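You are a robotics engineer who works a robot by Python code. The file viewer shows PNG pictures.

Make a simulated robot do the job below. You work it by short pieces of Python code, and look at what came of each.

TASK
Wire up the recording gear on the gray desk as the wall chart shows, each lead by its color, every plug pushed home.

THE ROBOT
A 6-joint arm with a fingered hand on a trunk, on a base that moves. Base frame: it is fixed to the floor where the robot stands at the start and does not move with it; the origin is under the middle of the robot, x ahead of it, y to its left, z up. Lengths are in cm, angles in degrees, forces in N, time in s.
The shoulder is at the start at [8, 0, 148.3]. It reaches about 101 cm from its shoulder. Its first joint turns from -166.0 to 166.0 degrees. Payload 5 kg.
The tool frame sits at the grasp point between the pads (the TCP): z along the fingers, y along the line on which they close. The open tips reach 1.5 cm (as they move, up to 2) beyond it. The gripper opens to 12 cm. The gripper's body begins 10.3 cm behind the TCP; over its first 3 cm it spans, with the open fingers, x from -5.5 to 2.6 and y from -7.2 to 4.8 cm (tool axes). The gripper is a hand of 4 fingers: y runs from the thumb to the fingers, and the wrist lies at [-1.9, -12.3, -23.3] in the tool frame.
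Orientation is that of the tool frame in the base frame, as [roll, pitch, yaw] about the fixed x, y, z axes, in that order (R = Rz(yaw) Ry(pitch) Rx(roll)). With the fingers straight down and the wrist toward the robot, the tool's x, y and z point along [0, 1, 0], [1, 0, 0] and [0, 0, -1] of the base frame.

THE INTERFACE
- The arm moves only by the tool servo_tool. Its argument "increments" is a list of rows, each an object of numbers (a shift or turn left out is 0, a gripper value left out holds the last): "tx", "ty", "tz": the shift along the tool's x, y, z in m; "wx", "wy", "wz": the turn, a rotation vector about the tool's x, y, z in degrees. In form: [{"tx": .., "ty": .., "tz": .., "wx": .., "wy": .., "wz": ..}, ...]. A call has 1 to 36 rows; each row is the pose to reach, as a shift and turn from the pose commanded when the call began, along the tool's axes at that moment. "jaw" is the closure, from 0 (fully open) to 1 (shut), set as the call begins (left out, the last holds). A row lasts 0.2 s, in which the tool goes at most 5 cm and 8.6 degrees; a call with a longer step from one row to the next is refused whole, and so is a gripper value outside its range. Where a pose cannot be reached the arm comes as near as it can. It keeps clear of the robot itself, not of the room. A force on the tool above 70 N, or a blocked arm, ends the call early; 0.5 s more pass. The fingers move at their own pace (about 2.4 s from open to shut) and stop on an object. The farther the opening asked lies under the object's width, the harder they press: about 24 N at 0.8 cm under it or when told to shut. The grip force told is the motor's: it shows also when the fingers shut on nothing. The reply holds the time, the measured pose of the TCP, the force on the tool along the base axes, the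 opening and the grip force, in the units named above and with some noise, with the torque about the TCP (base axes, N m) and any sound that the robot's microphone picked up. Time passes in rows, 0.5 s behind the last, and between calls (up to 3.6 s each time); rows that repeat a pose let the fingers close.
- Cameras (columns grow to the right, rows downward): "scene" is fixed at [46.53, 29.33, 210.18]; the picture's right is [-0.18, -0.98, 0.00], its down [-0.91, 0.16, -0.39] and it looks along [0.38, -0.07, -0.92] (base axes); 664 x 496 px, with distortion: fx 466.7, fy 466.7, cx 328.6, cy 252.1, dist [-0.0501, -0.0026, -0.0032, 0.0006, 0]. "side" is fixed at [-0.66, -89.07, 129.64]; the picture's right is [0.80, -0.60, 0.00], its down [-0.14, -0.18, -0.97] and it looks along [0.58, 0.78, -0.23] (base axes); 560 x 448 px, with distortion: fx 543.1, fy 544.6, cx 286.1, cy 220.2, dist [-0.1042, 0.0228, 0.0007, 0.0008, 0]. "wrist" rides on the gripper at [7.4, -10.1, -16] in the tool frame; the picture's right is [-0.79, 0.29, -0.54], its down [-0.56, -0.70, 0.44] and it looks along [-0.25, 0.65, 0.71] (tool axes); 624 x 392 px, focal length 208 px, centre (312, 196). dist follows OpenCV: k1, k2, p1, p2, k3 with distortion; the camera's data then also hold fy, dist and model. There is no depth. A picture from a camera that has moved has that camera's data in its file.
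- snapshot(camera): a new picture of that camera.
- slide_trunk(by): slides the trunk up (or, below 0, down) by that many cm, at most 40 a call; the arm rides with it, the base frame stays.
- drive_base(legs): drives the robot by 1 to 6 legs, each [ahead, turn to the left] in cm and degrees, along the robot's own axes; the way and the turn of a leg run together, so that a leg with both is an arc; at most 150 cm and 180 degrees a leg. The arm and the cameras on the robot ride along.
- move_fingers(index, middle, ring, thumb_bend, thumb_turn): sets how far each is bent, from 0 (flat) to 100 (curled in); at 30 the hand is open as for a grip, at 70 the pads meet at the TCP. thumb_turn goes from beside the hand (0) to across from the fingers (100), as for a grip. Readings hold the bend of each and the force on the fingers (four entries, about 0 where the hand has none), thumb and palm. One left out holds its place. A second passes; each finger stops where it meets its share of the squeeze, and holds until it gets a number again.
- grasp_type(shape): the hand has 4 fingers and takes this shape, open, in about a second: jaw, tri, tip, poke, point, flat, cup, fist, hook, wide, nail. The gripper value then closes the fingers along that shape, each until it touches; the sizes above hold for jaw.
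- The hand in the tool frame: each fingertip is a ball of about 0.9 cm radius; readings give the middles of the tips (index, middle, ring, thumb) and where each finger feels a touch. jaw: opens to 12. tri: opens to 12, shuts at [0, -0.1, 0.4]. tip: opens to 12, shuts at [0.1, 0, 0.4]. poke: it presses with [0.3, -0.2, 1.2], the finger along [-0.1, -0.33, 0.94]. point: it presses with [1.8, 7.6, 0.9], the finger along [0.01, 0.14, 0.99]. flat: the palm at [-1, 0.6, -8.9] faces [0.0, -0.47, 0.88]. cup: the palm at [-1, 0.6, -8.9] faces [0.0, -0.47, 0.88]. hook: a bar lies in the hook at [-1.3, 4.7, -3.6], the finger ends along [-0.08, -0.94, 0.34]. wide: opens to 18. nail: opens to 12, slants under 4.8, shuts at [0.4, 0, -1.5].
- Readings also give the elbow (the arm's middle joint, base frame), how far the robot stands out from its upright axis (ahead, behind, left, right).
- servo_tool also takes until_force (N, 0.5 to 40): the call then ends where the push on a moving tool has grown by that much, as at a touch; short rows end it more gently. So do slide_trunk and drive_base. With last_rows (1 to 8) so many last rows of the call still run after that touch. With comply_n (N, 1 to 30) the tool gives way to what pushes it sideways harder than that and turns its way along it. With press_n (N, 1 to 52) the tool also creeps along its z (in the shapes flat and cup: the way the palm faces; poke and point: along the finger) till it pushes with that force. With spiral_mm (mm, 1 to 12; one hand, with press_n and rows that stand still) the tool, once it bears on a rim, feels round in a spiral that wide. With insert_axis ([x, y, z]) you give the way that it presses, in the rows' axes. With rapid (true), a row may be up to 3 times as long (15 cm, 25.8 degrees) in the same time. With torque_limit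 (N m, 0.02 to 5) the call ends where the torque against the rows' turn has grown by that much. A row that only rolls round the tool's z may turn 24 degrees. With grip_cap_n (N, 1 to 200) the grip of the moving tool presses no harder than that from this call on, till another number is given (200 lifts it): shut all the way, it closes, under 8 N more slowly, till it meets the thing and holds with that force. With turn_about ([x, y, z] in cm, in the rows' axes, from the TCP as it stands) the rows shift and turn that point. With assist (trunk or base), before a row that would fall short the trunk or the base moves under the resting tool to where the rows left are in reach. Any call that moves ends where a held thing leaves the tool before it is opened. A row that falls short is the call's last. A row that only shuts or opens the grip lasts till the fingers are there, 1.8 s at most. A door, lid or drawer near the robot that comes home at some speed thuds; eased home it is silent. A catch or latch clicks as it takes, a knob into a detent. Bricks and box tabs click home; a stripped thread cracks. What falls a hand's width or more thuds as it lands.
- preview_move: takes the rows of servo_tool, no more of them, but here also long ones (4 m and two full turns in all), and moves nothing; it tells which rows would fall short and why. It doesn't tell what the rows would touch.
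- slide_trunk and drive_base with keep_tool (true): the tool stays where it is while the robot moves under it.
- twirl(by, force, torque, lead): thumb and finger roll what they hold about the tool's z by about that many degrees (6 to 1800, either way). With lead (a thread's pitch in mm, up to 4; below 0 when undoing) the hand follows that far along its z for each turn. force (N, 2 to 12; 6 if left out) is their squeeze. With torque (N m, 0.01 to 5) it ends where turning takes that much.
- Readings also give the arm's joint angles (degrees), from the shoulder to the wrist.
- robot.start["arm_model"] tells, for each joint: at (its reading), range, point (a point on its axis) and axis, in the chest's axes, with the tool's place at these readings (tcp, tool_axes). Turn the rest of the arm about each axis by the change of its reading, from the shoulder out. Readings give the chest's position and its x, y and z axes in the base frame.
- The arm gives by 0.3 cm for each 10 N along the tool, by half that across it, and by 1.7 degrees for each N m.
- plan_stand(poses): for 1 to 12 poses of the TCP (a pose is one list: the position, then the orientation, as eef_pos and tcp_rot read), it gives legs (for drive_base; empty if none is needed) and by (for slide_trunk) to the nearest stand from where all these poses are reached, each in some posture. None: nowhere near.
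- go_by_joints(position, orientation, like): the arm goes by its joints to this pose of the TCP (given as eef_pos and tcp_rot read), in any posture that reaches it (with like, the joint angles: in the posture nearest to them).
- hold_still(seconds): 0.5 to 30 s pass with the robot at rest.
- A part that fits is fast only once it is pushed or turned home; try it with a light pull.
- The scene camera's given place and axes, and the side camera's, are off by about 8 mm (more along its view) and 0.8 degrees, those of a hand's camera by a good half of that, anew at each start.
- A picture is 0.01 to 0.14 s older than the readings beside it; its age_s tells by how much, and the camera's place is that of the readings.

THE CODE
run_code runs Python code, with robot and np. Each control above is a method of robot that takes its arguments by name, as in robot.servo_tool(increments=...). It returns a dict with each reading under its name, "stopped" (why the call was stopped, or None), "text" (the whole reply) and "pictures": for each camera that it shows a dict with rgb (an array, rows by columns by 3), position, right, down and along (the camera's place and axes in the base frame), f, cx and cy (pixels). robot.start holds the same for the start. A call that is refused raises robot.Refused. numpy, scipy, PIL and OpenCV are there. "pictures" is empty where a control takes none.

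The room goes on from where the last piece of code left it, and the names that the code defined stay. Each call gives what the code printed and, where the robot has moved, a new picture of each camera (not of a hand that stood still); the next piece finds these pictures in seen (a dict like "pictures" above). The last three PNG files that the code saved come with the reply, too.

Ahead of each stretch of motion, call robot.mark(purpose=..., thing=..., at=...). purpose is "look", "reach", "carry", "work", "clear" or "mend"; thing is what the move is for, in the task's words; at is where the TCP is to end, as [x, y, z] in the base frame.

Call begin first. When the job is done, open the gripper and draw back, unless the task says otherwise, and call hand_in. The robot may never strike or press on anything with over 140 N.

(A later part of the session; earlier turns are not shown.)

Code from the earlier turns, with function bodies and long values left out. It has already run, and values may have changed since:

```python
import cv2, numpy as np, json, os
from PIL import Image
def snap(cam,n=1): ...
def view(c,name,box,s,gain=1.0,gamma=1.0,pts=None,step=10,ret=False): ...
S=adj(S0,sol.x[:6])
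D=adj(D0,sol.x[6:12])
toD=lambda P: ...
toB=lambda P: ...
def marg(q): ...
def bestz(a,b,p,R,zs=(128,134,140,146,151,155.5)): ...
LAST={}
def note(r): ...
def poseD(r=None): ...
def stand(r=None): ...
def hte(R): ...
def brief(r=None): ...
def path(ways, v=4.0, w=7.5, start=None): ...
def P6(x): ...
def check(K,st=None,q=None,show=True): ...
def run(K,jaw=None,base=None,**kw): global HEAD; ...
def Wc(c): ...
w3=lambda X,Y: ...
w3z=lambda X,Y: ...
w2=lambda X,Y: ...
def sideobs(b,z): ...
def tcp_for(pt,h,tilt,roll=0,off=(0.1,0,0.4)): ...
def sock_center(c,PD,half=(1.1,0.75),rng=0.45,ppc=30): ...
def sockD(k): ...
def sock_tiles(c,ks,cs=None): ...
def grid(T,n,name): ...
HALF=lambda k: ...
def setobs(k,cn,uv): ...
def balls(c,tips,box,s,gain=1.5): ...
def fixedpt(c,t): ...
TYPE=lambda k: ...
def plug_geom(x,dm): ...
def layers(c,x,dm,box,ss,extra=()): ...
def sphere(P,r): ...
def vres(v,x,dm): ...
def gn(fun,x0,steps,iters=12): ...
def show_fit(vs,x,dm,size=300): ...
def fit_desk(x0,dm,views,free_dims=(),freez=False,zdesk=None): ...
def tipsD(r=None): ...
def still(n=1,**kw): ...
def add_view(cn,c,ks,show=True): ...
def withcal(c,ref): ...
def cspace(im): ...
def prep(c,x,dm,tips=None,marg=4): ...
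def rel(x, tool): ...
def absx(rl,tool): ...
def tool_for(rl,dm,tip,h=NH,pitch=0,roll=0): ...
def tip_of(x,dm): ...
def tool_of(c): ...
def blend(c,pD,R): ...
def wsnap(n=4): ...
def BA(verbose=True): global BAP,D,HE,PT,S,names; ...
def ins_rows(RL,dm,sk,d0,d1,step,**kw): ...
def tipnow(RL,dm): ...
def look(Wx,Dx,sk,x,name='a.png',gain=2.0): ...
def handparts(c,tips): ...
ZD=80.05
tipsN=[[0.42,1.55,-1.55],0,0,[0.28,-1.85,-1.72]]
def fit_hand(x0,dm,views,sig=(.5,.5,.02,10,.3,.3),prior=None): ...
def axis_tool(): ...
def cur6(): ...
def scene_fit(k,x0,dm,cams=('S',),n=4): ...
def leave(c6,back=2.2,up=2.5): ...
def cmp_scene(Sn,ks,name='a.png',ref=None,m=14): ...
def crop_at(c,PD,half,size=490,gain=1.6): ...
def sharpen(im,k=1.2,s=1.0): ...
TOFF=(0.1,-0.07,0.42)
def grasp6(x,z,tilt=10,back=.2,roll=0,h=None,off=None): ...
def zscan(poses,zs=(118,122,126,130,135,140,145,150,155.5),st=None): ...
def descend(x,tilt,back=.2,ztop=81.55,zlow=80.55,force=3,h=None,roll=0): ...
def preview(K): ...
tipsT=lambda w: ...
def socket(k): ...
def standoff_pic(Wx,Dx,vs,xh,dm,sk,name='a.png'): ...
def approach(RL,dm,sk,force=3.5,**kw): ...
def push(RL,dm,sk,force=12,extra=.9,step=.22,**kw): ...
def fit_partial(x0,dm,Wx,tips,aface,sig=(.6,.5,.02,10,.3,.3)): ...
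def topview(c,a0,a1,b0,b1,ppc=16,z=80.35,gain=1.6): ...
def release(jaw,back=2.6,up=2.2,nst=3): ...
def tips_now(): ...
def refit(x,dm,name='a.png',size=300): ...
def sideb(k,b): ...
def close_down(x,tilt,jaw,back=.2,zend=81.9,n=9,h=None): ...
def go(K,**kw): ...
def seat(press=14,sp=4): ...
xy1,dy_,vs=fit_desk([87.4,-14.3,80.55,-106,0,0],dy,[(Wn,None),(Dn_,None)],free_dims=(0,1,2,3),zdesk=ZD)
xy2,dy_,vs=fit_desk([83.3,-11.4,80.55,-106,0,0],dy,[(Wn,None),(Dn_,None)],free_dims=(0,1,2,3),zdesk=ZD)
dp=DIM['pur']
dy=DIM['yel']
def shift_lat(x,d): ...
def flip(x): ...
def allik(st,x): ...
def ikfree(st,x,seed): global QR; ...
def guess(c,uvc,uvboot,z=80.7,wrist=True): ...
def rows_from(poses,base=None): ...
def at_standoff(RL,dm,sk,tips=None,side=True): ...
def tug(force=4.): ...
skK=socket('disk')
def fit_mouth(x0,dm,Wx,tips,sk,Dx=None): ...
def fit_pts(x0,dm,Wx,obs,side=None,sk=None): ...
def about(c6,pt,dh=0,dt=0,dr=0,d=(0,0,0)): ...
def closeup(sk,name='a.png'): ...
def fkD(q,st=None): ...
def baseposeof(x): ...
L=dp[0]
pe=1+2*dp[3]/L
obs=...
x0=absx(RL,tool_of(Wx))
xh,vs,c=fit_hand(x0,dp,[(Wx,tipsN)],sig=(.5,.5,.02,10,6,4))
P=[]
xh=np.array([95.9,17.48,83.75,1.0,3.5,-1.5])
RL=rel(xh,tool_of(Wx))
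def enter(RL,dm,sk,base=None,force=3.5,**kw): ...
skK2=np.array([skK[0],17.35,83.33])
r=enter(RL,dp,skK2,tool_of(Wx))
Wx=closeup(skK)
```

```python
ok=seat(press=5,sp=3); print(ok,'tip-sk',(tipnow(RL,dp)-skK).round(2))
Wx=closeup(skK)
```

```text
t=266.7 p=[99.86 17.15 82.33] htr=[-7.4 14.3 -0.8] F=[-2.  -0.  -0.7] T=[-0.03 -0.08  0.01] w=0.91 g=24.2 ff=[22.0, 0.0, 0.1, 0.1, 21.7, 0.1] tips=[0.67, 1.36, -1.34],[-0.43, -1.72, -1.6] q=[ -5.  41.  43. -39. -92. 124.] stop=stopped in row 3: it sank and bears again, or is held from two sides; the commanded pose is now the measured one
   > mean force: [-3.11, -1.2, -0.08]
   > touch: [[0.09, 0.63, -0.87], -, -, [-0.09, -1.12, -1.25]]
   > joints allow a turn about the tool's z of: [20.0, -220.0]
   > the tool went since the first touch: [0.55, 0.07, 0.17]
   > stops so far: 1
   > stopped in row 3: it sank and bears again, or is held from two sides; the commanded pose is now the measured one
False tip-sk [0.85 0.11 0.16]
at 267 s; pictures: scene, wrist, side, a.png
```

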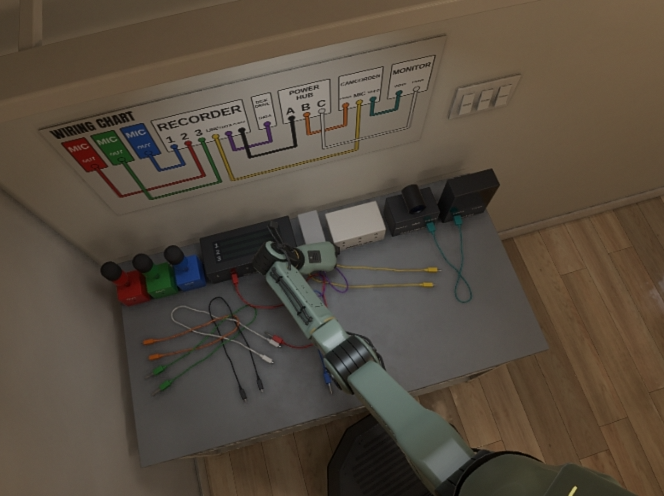

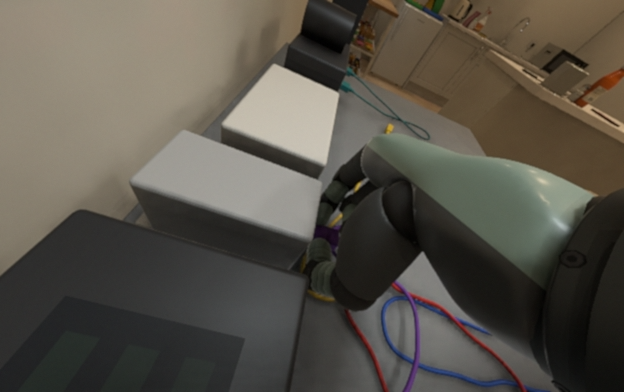

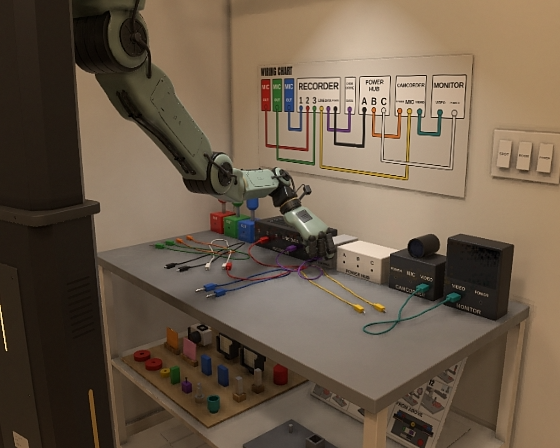

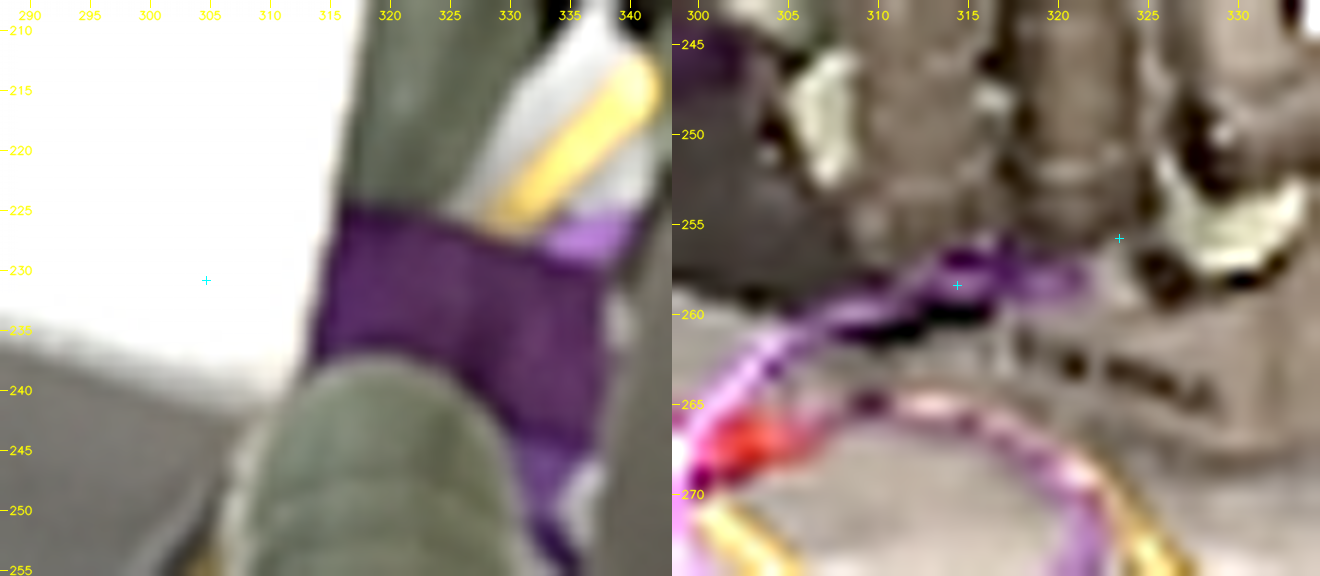

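```python
robot.mark(purpose='mend',thing='take the half-seated purple plug at its rear end',at=toB(cur6()[:3]+[-1.6,0,0]).round(1).tolist())
r=still(3,jaw=.80)
Wx=closeup(skK)
```

```text
t=268.2 p=[99.96 17.16 82.42] htr=[-7.6 14.2 -0.8] F=[-0.4 -0.4 -0.3] T=[-0.03  0.    0.  ] w=2.51 g=0.1 ff=[0.0, 0.1, 0.0, 0.0, 0.3, 0.0] tips=[0.42, 2.22, -1.43],[0.17, -2.37, -1.62] q=[ -5.  41.  43. -39. -92. 124.] stop=None
   > mean force: [-1.22, -0.57, -0.13]
   > touch: [-, -, -, [1.07, -2.47, -1.39]]
   > joints allow a turn about the tool's z of: [20.0, -220.0]
   > stops so far: 1
at 268 s; pictures: scene, wrist, side, a.png
```

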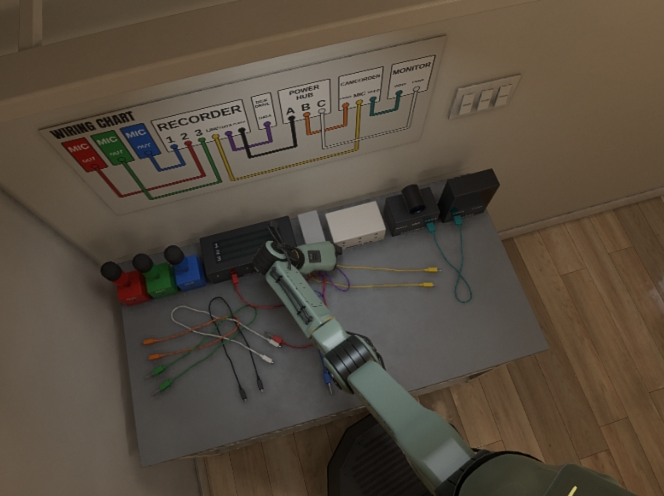

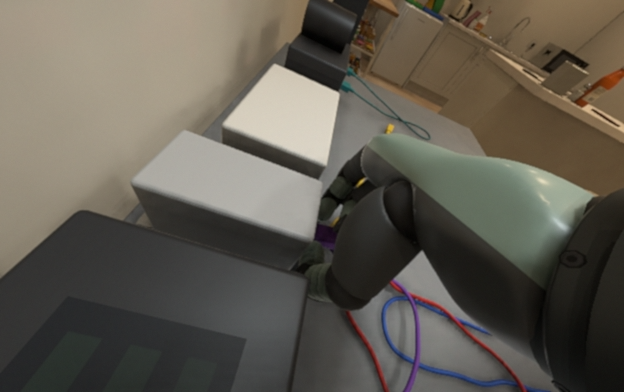

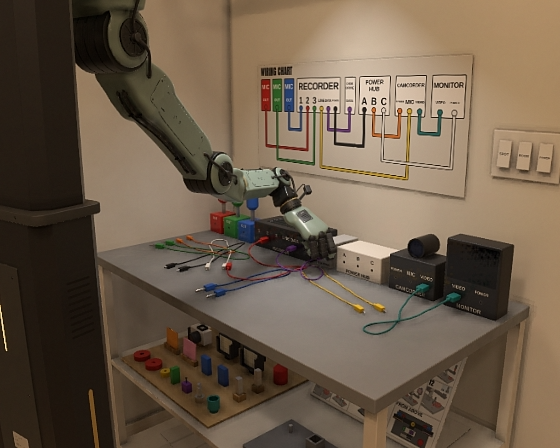

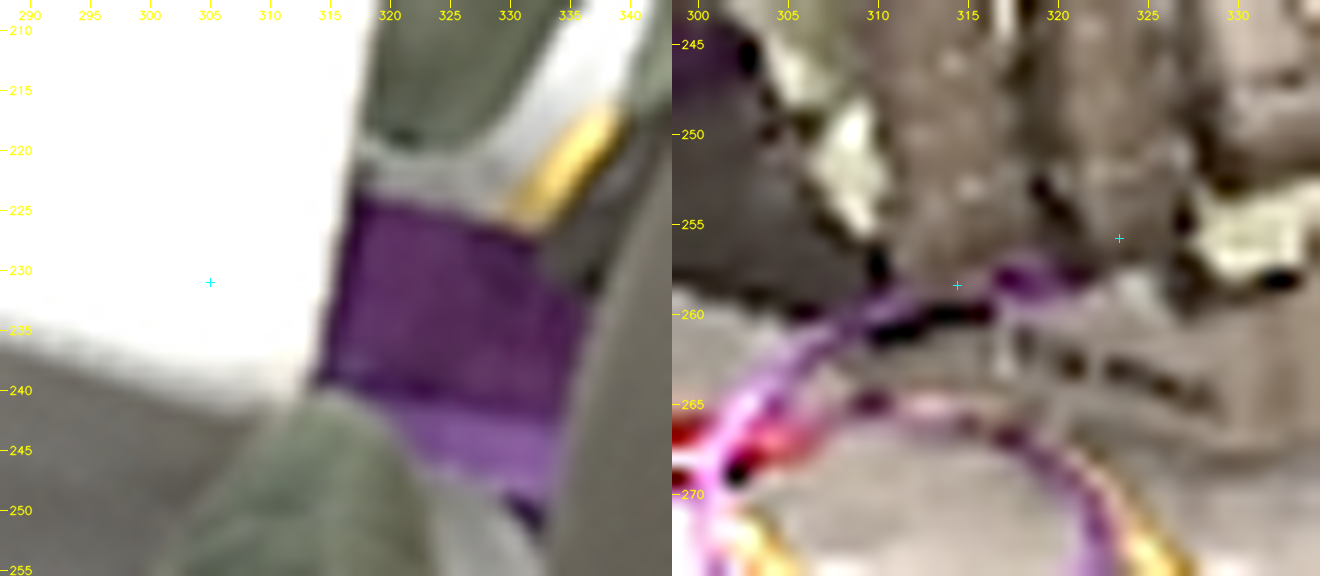

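```python
c6=cur6(); tg=np.array([98.15,17.27,82.0,0,13,0])
K=np.array([c6+(tg-c6)*np.array([f,g,g,g,g,g]) for f,g in ((.25,.05),(.55,.35),(.85,.75),(1,1))])
r=run(K,base=tool_of(Wx))
Wx=closeup(skK)
x0=np.array([99.1,17.35,83.33,0,0,0]); x,vs,d=fit_partial(x0,dp,Wx,tips_now(),skK[0]-.3); print(x.round(2),'tip-sk',(tip_of(x,dp)-skK).round(2),rel(x,tool_of(Wx))[0].round(2))
grid(show_fit(vs,x,dp,480),1,'b.png')
```

```text
t=269.5 p=[98.07 17.33 81.86] htr=[-0.1 12.8  0.2] F=[ 0.4 -0.4  0.2] T=[-0.03  0.01 -0.01] w=2.49 g=0.0 ff=[0.0, 0.0, 0.1, 0.0, 0.1, 0.0] tips=[0.42, 2.22, -1.43],[0.21, -2.22, -1.67] q=[ -5.  34.  56. -39. -93. 114.] stop=None
   > joints allow a turn about the tool's z of: [40.0, -220.0]
   > stops so far: 1
[9.920e+01 1.712e+01 8.333e+01 6.280e+00 3.000e-02 2.000e-02] tip-sk [ 0.53 -0.01 -0.  ] [ 1.45  0.17 -1.14]
at 269 s; pictures: scene, wrist, side, a.png, b.png
```

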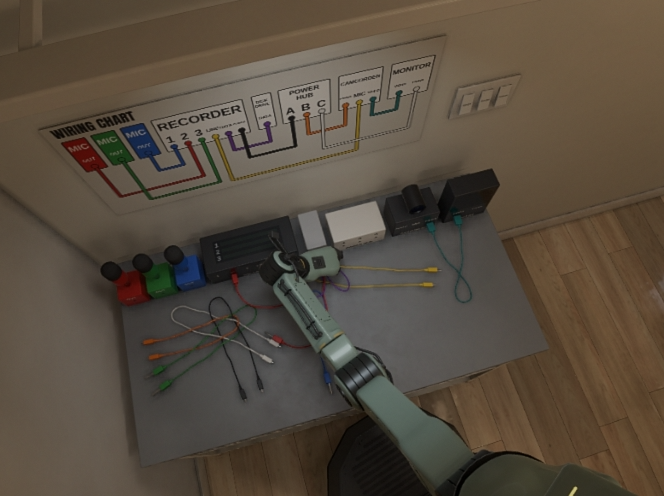

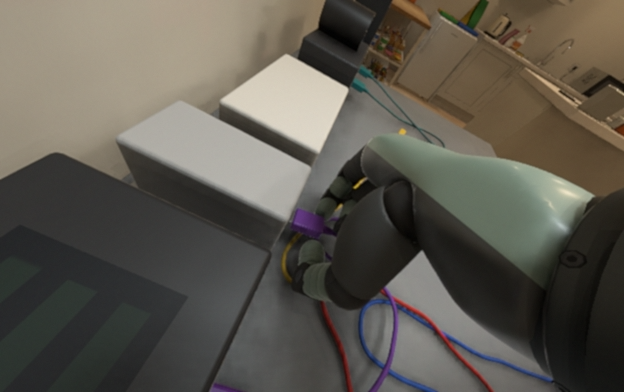

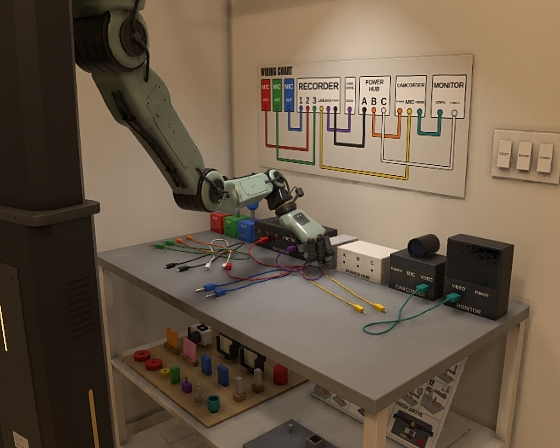

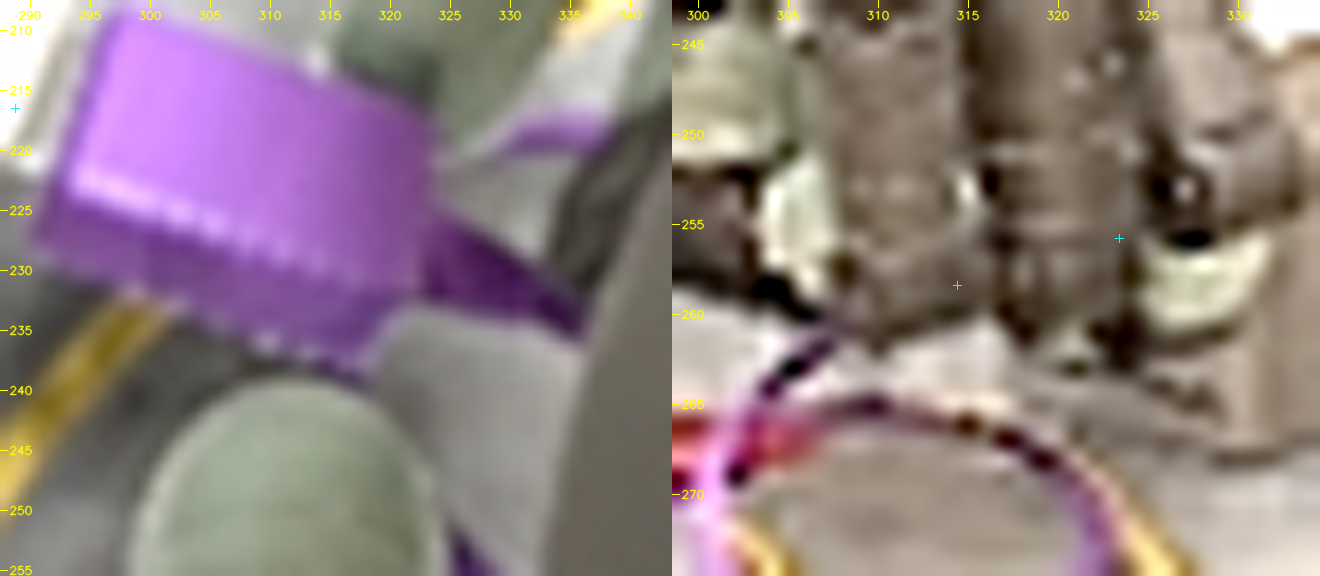

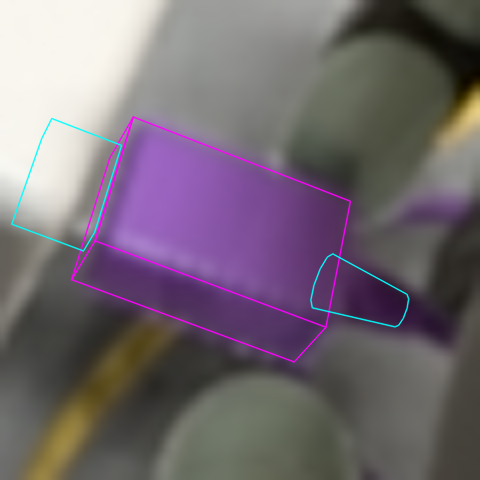

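```python
c6=np.r_[tool_of(Wx)[0],hte(tool_of(Wx)[1])]
tg=np.array([98.4,17.1,81.9,0,13,0]); print((tg-c6).round(2))
r=run(np.array([tg]*4),base=tool_of(Wx),jaw=1.0)
Wx=wsnap(6); x,vs,d=fit_partial(x,dp,Wx,tipsN,skK[0]-.3); print(x.round(2),'tip-sk',(tip_of(x,dp)-skK).round(2)); RL=rel(x,tool_of(Wx))
grid(show_fit(vs,x,dp,480),1,'b.png')
robot.mark(purpose='work',thing='purple plug into the disk',at=toB(tg[:3]+[.35,.2,0]).round(1).tolist())
c6=cur6(); db=float(np.clip(17.36-x[1],-.3,.3))
K=np.array([c6+[0,db*f,0,0,0,0] for f in (.5,1,1,1,1,1,1)])
r=run(K,press_n=13,insert_axis=axis_tool()); print('tip-sk',(tipnow(RL,dp)-skK).round(2))
Wx=closeup(skK)
```

```text
[ 0.37 -0.2   0.01  0.01  0.13 -0.3 ]
t=270.7 p=[98.28 17.11 81.94] htr=[-0.2 13.2 -0.4] F=[-1.4 -1.2  0.2] T=[-0.   -0.05 -0.05] w=1.29 g=24.2 ff=[18.9, 0.0, 0.0, 0.0, 17.5, 0.0] tips=[0.64, 1.28, -1.49],[0.25, -1.69, -1.84] q=[ -5.  34.  55. -39. -92. 115.] stop=None
   > mean force: [-0.47, -0.7, -0.1]
   > touch: [[0.54, 0.82, -1.64], -, -, [0.44, -1.01, -1.79]]
   > joints allow a turn about the tool's z of: [30.0, -220.0]
   > stops so far: 1
[ 9.906e+01  1.717e+01  8.332e+01  4.710e+00  8.000e-02 -4.000e-02] tip-sk [ 0.4  -0.02 -0.  ]
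t=272.2 p=[98.64 17.16 82.  ] htr=[-0.4 13.3 -0.4] F=[-11.2  -4.   -0.3] T=[ 0.04 -0.19 -0.04] w=1.09 g=24.1 ff=[22.5, 0.0, 0.0, 0.0, 18.8, 0.0] tips=[0.41, 1.28, -1.5],[0.24, -1.71, -1.84] q=[ -5.  35.  53. -39. -92. 116.] stop=None
   > mean force: [-10.4, -5.27, 0.06]
   > touch: [[0.51, 0.76, -1.52], -, -, [0.24, -1.01, -1.69]]
   > joints allow a turn about the tool's z of: [30.0, -210.0]
   > stops so far: 1
tip-sk [0.76 0.02 0.04]
at 272 s; pictures: scene, wrist, side, b.png, a.png
```

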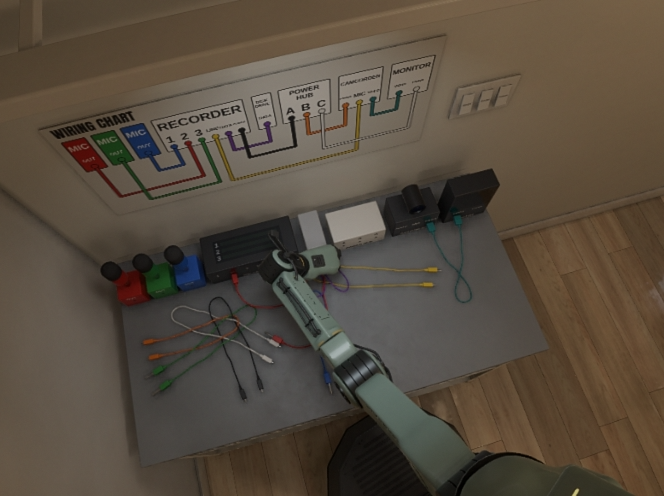

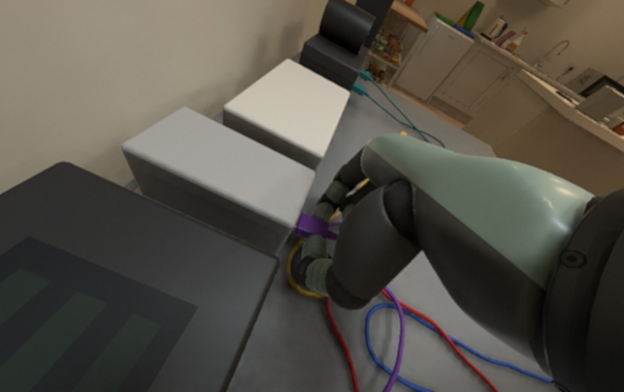

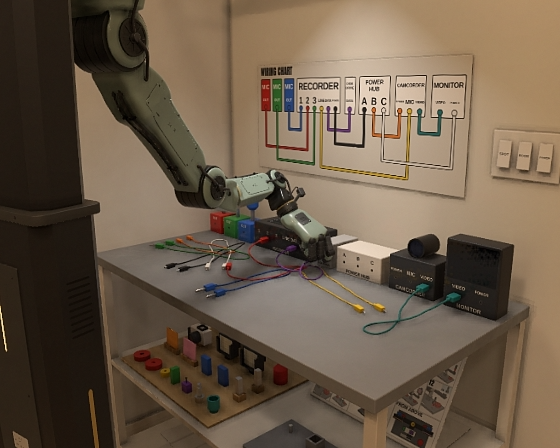

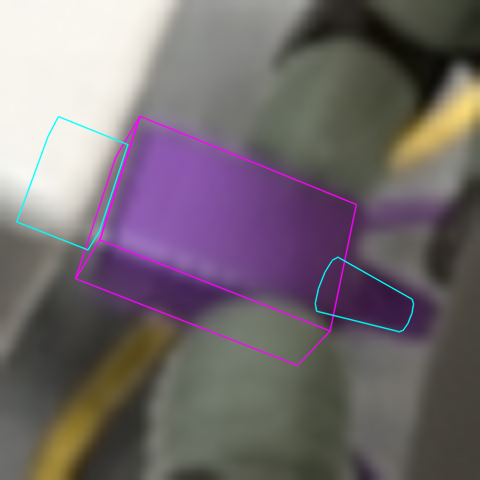

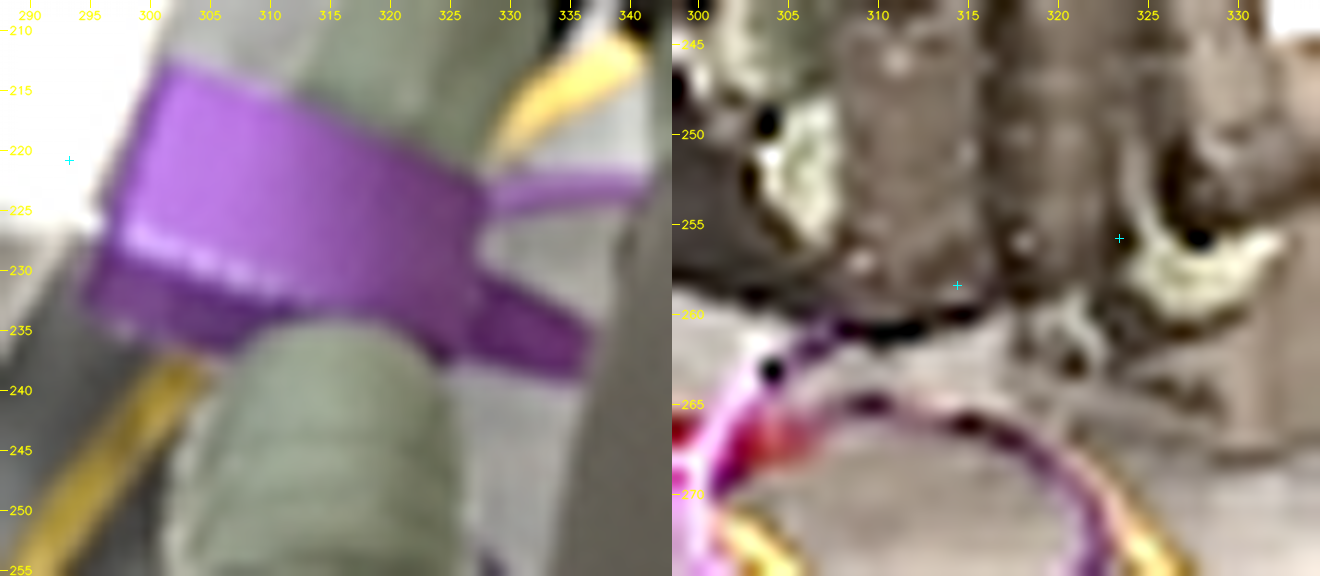

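```python
be=-(1+2*dp[6]/dp[0])
obs=[((1,-1,1),(301.3,212.2)),((1,1,1),(297,227.9)),((1,1,-1),(293.7,233.4)),((-1,-1,1),(328.9,222.7)),((be,0,0),(336.3,237.0))]
for sk_ in (None,skK2):
    xm,f=fit_pts(np.array([99.2,17.2,83.33,3,0,0]),dp,Wx,obs,None,sk_); print(xm.round(2),f.round(1),'tip-sk',(tip_of(xm,dp)-skK).round(2),rel(xm,tool_of(Wx))[0].round(2))
cc=Wc(Wx)
top=topview(cc,95,106,12,23,ppc=50,z=87.0,gain=1.3); mid=topview(cc,95,106,12,23,ppc=50,z=83.8,gain=2.2)
for im in (top,mid):
    cv2.line(im,(int((23-17.37)*50),0),(int((23-17.37)*50),im.shape[0]),(0,255,255),1); cv2.line(im,(0,int((106-100.86)*50)),(im.shape[1],int((106-100.86)*50)),(0,255,255),1)
Image.fromarray(np.hstack([top,mid])).save('a.png'); print(toD(cc['position']))
```

```text
[99.14 17.49 83.77  5.98 -0.33  3.02] [-0.1  0.1 -0.   0.  -0.  -0.   0.5  0.1 -0.3 -0.2  0.4] tip-sk [0.47 0.35 0.43] [ 0.98 -0.38 -1.7 ]
[99.07 17.26 83.43  4.5  -2.86  1.88] [ 0.2  0.6 -0.5 -0.1  0.5 -0.4  0.4  0.3 -0.6 -0.5  0.4  0.1  0.2] tip-sk [ 0.41  0.06 -0.01] [ 0.84 -0.15 -1.37]
[101.87546033  27.58110359  99.0975638 ]
at 272 s; pictures: a.png
```

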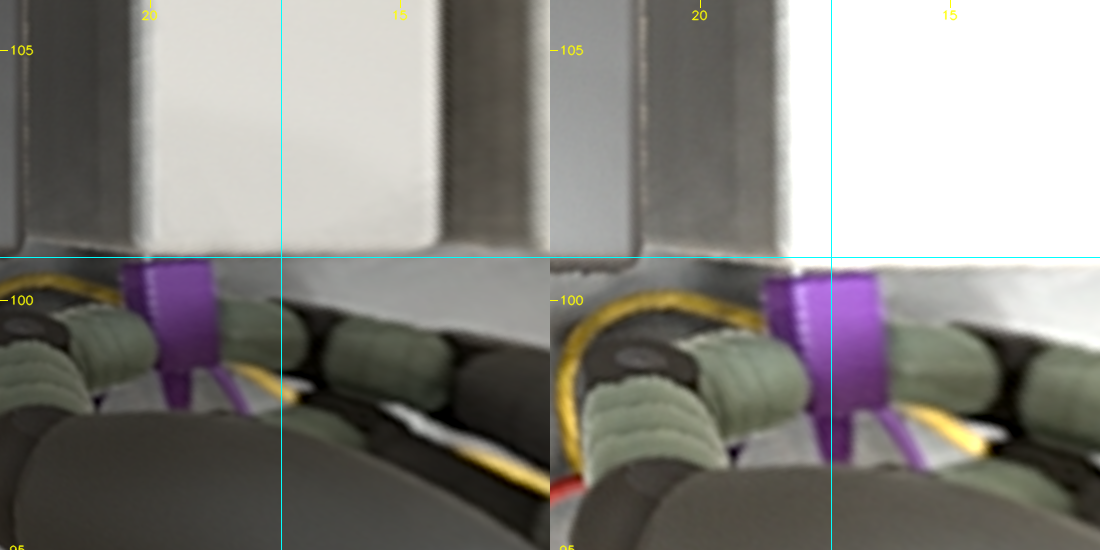

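```python
RL=rel(xm,tool_of(Wx)); base=tool_of(Wx); c6=np.r_[base[0],hte(base[1])]
t1=tool_for(RL,dp,np.array([100.86+.05,17.36,83.33]),h=2.5,pitch=-2,roll=1)
t2=tool_for(RL,dp,np.array([100.86+.05,17.2,83.33]),h=-2.0,pitch=-.5,roll=.5)
print((t1-c6).round(2),(t2-c6).round(2))
# the commanded pose lies about 0.15 deeper than the measured one under this load
K=np.array([t1,t2,t2]+[t2+[d,0,0,0,0,0] for d in (.2,.4,.6,.8,1.0,1.2)]); K[:,0]-=.15
r=run(K,base=base,until_force=14); print('tip-sk',(tipnow(RL,dp)-skK).round(2))
Wx=closeup(skK)
```

```text
[-0.35  0.   -0.02 -1.97  0.93 -0.8 ] [-0.33  0.04 -0.09 -6.5   2.47 -1.17]
t=274.8 p=[98.9  17.23 81.65] htr=[-6.8 15.6 -1.4] F=[-7.8 -1.2  1.7] T=[ 0.02 -0.14  0.02] w=1.12 g=24.1 ff=[22.8, 0.0, 0.1, 0.0, 20.8, 0.0] tips=[0.41, 1.28, -1.5],[0.38, -1.7, -1.86] q=[ -6.  38.  46. -40. -92. 125.] stop=stopped in row 9: the force on the tool changed by as much as was asked; the commanded pose now lies on the row's line, as far along as the tool got
   > touch: [[0.48, 0.75, -1.52], -, -, [0.34, -0.97, -1.71]]
   > joints allow a turn about the tool's z of: [20.0, -230.0]
   > heard: snap
   > stops so far: 1
   > stopped in row 9: the force on the tool changed by as much as was asked; the commanded pose now lies on the row's line, as far along as the tool got
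tip-sk [ 0.71 -0.08 -0.16]
at 275 s; pictures: scene, wrist, side, a.png
```

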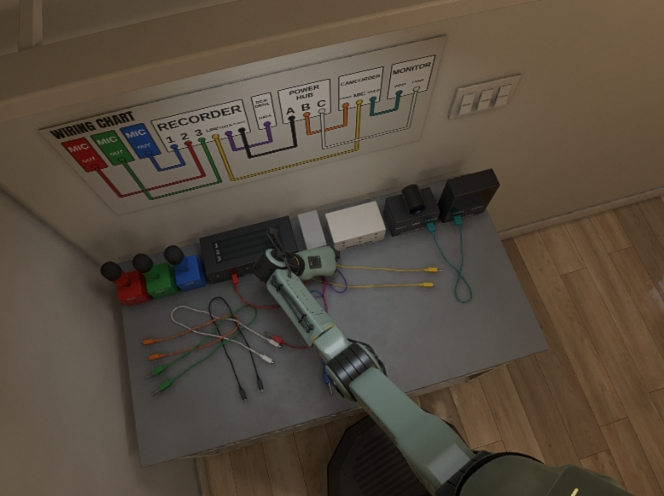

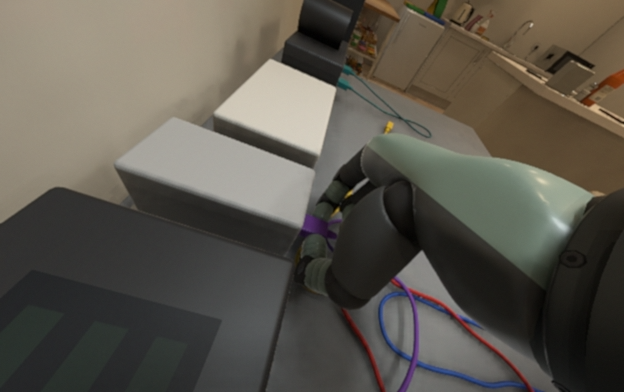

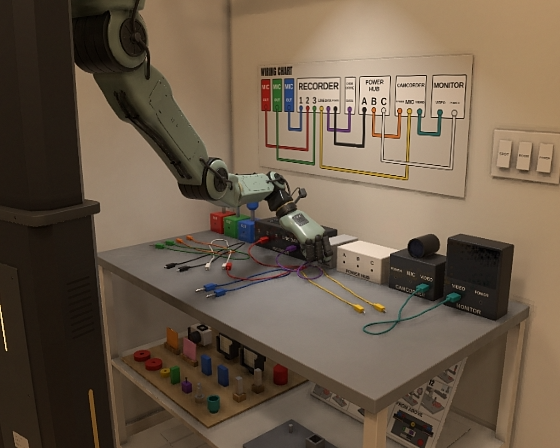

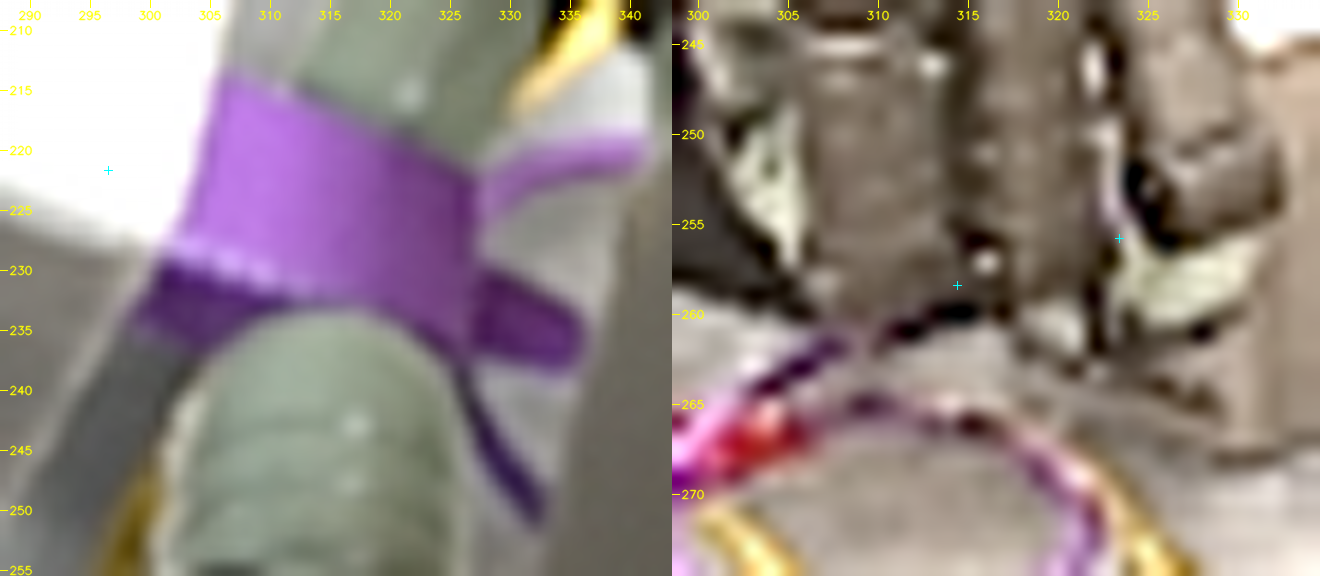

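```python
def tug(pull=2.5,k=18.):
    c6=cur6(); f0=toD(LAST['ft_force'])[0]; d=float(np.clip((pull-f0)/k,.2,1.0))
    K=np.array([c6+[-d*f,0,0,0,0,0] for f in (.4,.8,1,1)])
    return run(K)
r=tug()
robot.mark(purpose='clear',thing='purple plug at the disk',at=toB([90,8,88]).round(1).tolist())
c6=cur6()
K=np.vstack([[c6]*3,path([c6+[-.8,0,1.0,0,0,0],c6+[-3,-.5,4.5,5,-1,0],[89,5,88.5,35,6,0]],v=2.5,w=7)]); e,mg,cl,qs=check(K)
r=run(K,jaw=.76)
Sx=withcal(snap('scene',6),S); Image.fromarray(topview(Sx,55,105,-30,55,ppc=14)).save('a.png')
Wx=wsnap(); view(Wx,'b.png',(0,0,420,392),2.5,1.6,.8,step=20)
```

```text
t=275.7 p=[98.74 17.41 81.71] htr=[-6.5 15.4 -1.4] F=[2.5 0.2 1.1] T=[-0.02  0.03  0.01] w=1.14 g=24.3 ff=[21.8, 0.0, 0.0, 0.0, 21.5, 0.0] tips=[0.66, 1.32, -1.43],[0.33, -1.66, -1.86] q=[ -6.  38.  48. -40. -92. 124.] stop=None
   > touch: [[0.49, 0.73, -1.49], -, -, [0.54, -1.01, -1.66]]
   > joints allow a turn about the tool's z of: [20.0, -230.0]
   > stops so far: 1
rows 13 maxerr 0.0 margins [154.  76.  42. 123.  14.  48.] clear 8.3 qend [ 10.  10. 105. -29. -90.  56.]
t=279.6 p=[88.82  5.04 88.64] htr=[35.   6.  -0.1] F=[-0.1  0.8  0. ] T=[0.02 0.03 0.01] w=2.94 g=0.1 ff=[0.0, 0.0, 0.0, 0.1, 0.0, 0.1] tips=[0.36, 2.47, -1.54],[0.31, -2.41, -1.55] q=[ 10.  10. 105. -29. -90.  56.] stop=None
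   > joints allow a turn about the tool's z of: [40.0, -160.0]
   > stops so far: 1
at 280 s; pictures: scene, wrist, side, a.png, b.png
```

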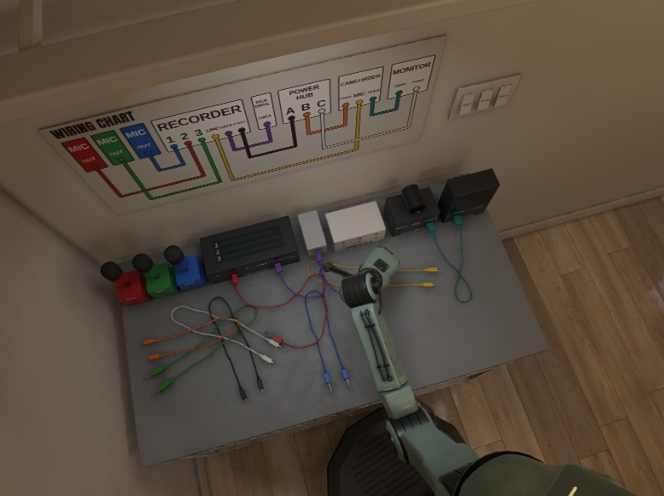

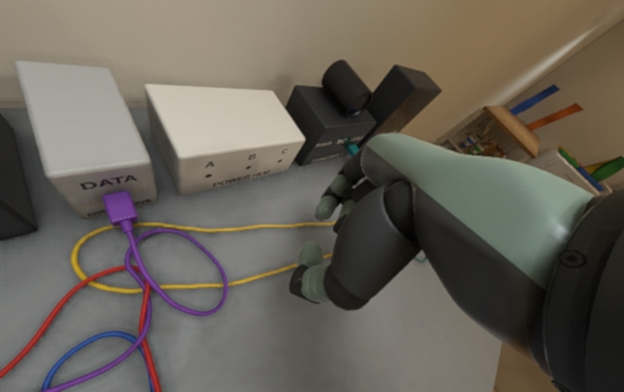

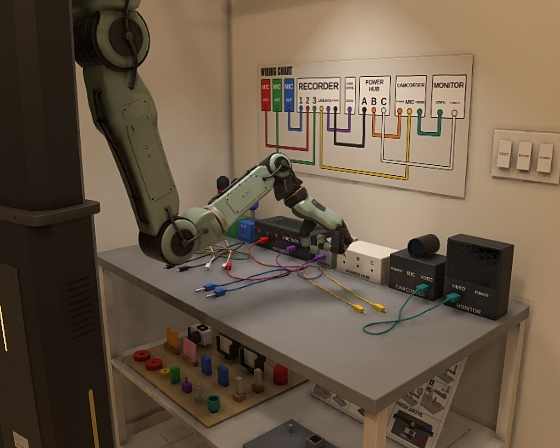

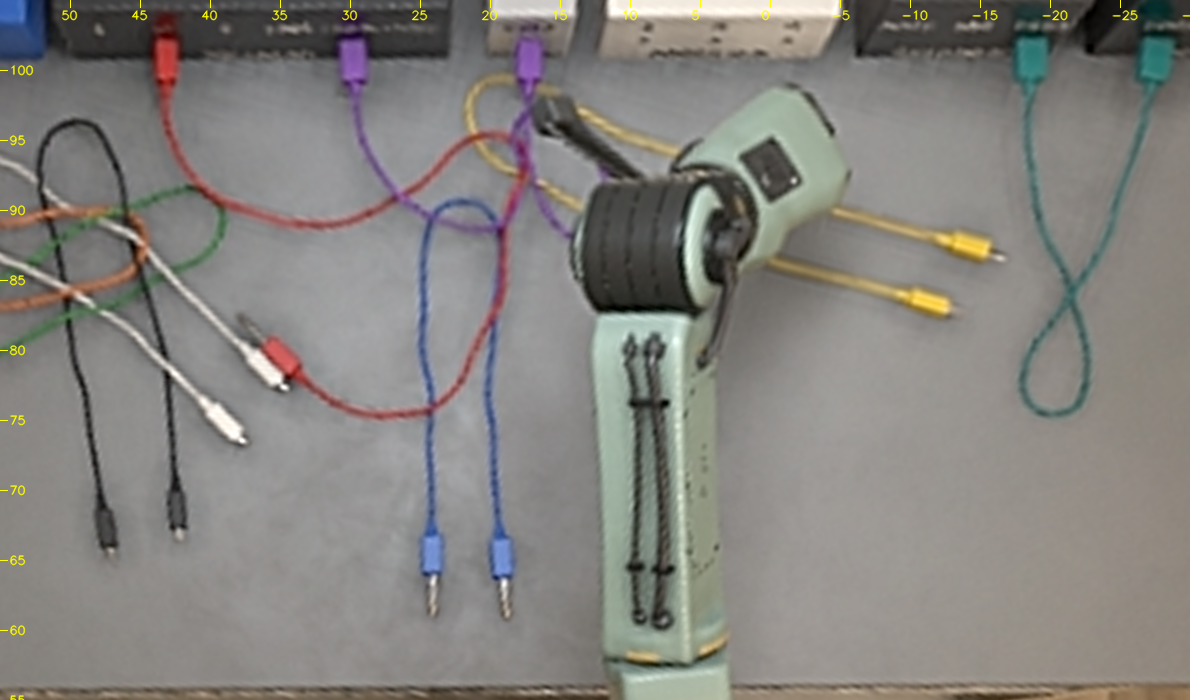

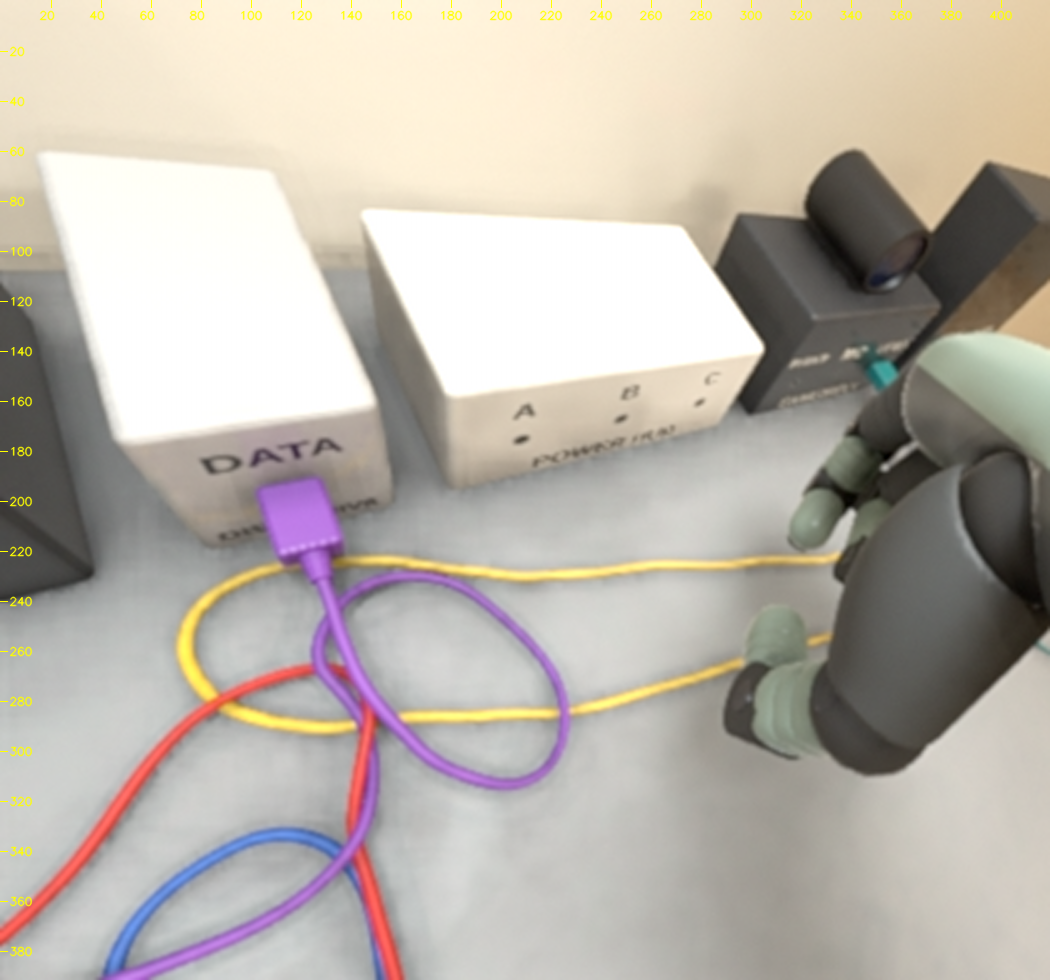

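```python
Dx=withcal(snap('side',6),D)
xy2,_,vs=fit_desk(xy2,dy,[(Sx,None),(Dx,None)],zdesk=ZD); T=show_fit(vs,xy2,dy)
xy1,_,vs=fit_desk(xy1,dy,[(Sx,None),(Dx,None)],zdesk=ZD); T+=show_fit(vs,xy1,dy); grid(T,4,'b.png'); print(xy1.round(2),xy2.round(2))
f2=flip(xy2); hv=grasp6(f2,82.3,2,back=0,off=TOFF); print(hv.round(1))
K=path([[85.5,-5,87,58,3,0],[hv[0]+.2,hv[1]+.5,84.2,70,2,0],hv],v=2.4,w=6)
robot.mark(purpose='reach',thing='yellow lead plug',at=toB(hv[:3]).round(1).tolist())
r=note(robot.grasp_type(shape='tip'))
r=go(K,jaw=.79)
if r: xy2,Wx=refit(xy2,dy)
```

```text
[  87.36  -14.05   80.52 -105.83    0.      0.  ] [  83.35  -11.09   80.52 -107.63    0.      0.  ]
[ 83.4 -11.2  82.7  72.4   2.    0. ]
rows 10 maxerr 0.0 margins [121.  70.  37. 137.  26. 120.] clear 15.8 qend [ 43.   4. 103.   8. -71.  -9.]
t=283.7 p=[ 83.64 -11.35  82.47] htr=[72.5  2.  -0.2] F=[-0.4 -1.   0.4] T=[-0.01  0.02 -0.02] w=2.4 g=0.1 ff=[0.0, 0.1, 0.0, 0.0, 0.0, 0.1] tips=[0.14, 2.07, 0.49],[0.05, -2.32, 0.42] q=[ 43.   4. 103.   8. -70. -10.] stop=None
   > joints allow a turn about the tool's z of: [110.0, -120.0]
   > stops so far: 1
refit [  83.41  -11.16   80.52 -108.12    0.      0.  ] moved [ 0.05 -0.08 -0.49]
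at 284 s; pictures: scene, wrist, side, b.png, a.png
```

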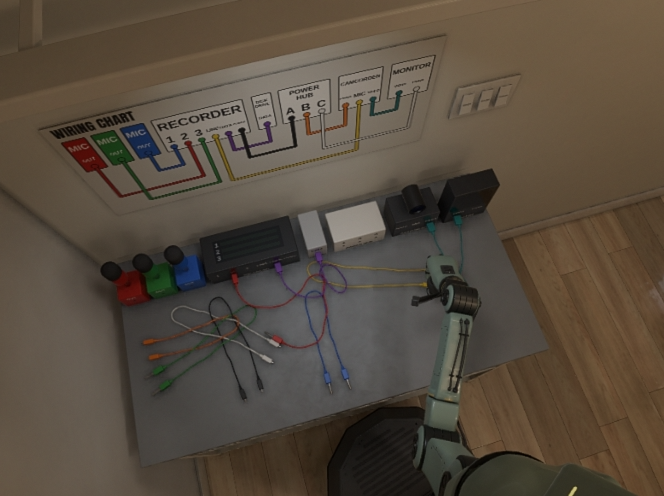

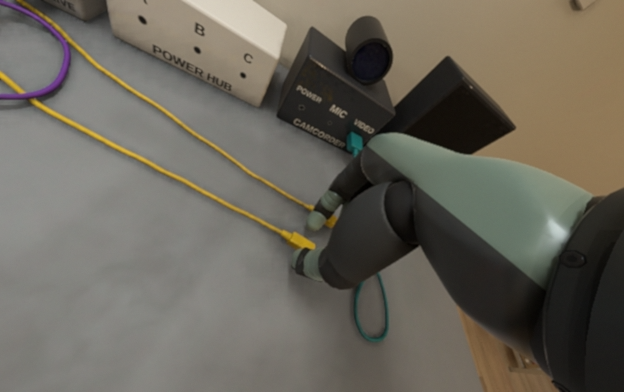

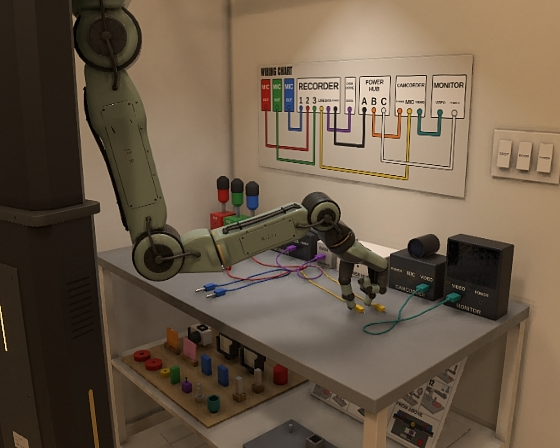

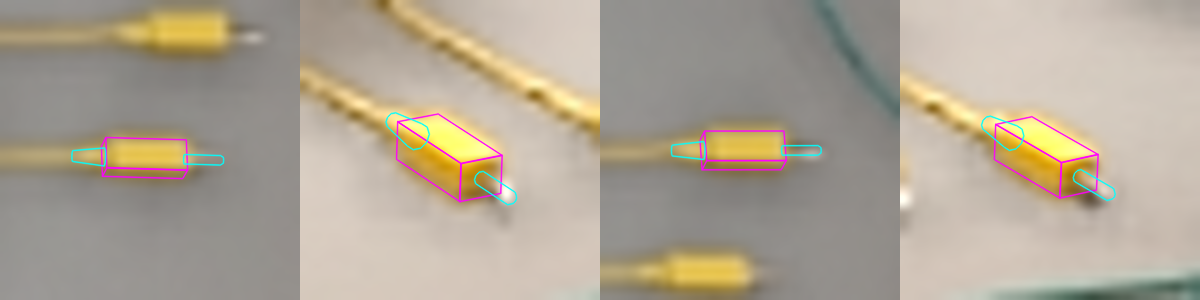

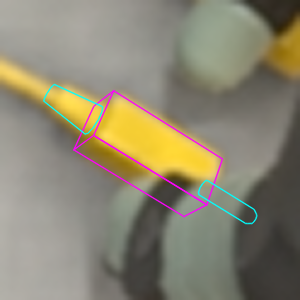

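```python
f2=flip(xy2)
r=descend(f2,2,back=0,ztop=81.75,zlow=80.75)
r=still(3,jaw=1.0,press_n=3,grip_cap_n=10)
zt=cur6()[2]
a,b,h=68.5,5,2
K=path([cur6()+[0,0,1.8,0,0,0],[79.5,-7,84.2,55,2,0],[73.5,-1,84.2,27,2,0],[a+.8,b-.8,83.0,h+3,2,0],[a,b,zt+.35,h,2,0]],v=2.5,w=7)
e,mg,cl,qs=check(K); print(qs[:,1].min(),qs[:,5].min())
Wx=wsnap(); view(Wx,'a.png',(260,190,380,290),6,1.6,.8,step=20)
```

```text
t=285.8 p=[ 83.39 -11.33  81.57] htr=[71.9  2.   0.1] F=[0.7 0.1 1. ] T=[-0.02 -0.01  0.01] w=2.59 g=0.0 ff=[0.6, 0.0, 0.1, 0.0, 0.1, 0.0] tips=[0.14, 2.07, 0.49],[0.05, -2.32, 0.42] q=[ 43.   4. 102.   8. -70.  -9.] stop=stopped in row 7: the force on the tool changed by as much as was asked; the commanded pose now lies on the row's line, as far along as the tool got
   > touch: [[0.44, 2.28, 1.55], -, -, -]
   > joints allow a turn about the tool's z of: [110.0, -140.0]
   > stops so far: 1
   > stopped in row 7: the force on the tool changed by as much as was asked; the commanded pose now lies on the row's line, as far along as the tool got
t=288.2 p=[ 83.36 -11.34  81.35] htr=[71.8  2.1  0.1] F=[-0.  -0.5  4.8] T=[ 0.02 -0.04 -0.01] w=1.02 g=10.7 ff=[12.8, 0.0, 0.0, 0.0, 9.0, 0.0] tips=[0.24, 1.25, 0.44],[-0.05, -1.37, 0.36] q=[ 43.   4. 102.   8. -69.  -9.] stop=None
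   > mean force: [0.1, 0.17, 3.16]
   > touch: [[0.31, 0.89, 0.82], -, -, [0.13, -0.64, 0.32]]
   > joints allow a turn about the tool's z of: [110.0, -150.0]
   > stops so far: 1
rows 13 maxerr 0.0 margins [121.  57.  27. 125.   5.  80.] clear 14.8 qend [  -0.   -8.  115.  -39. -110.   92.]
-9.110018709346274 -109.90729562839601
at 288 s; pictures: scene, wrist, side, a.png
```

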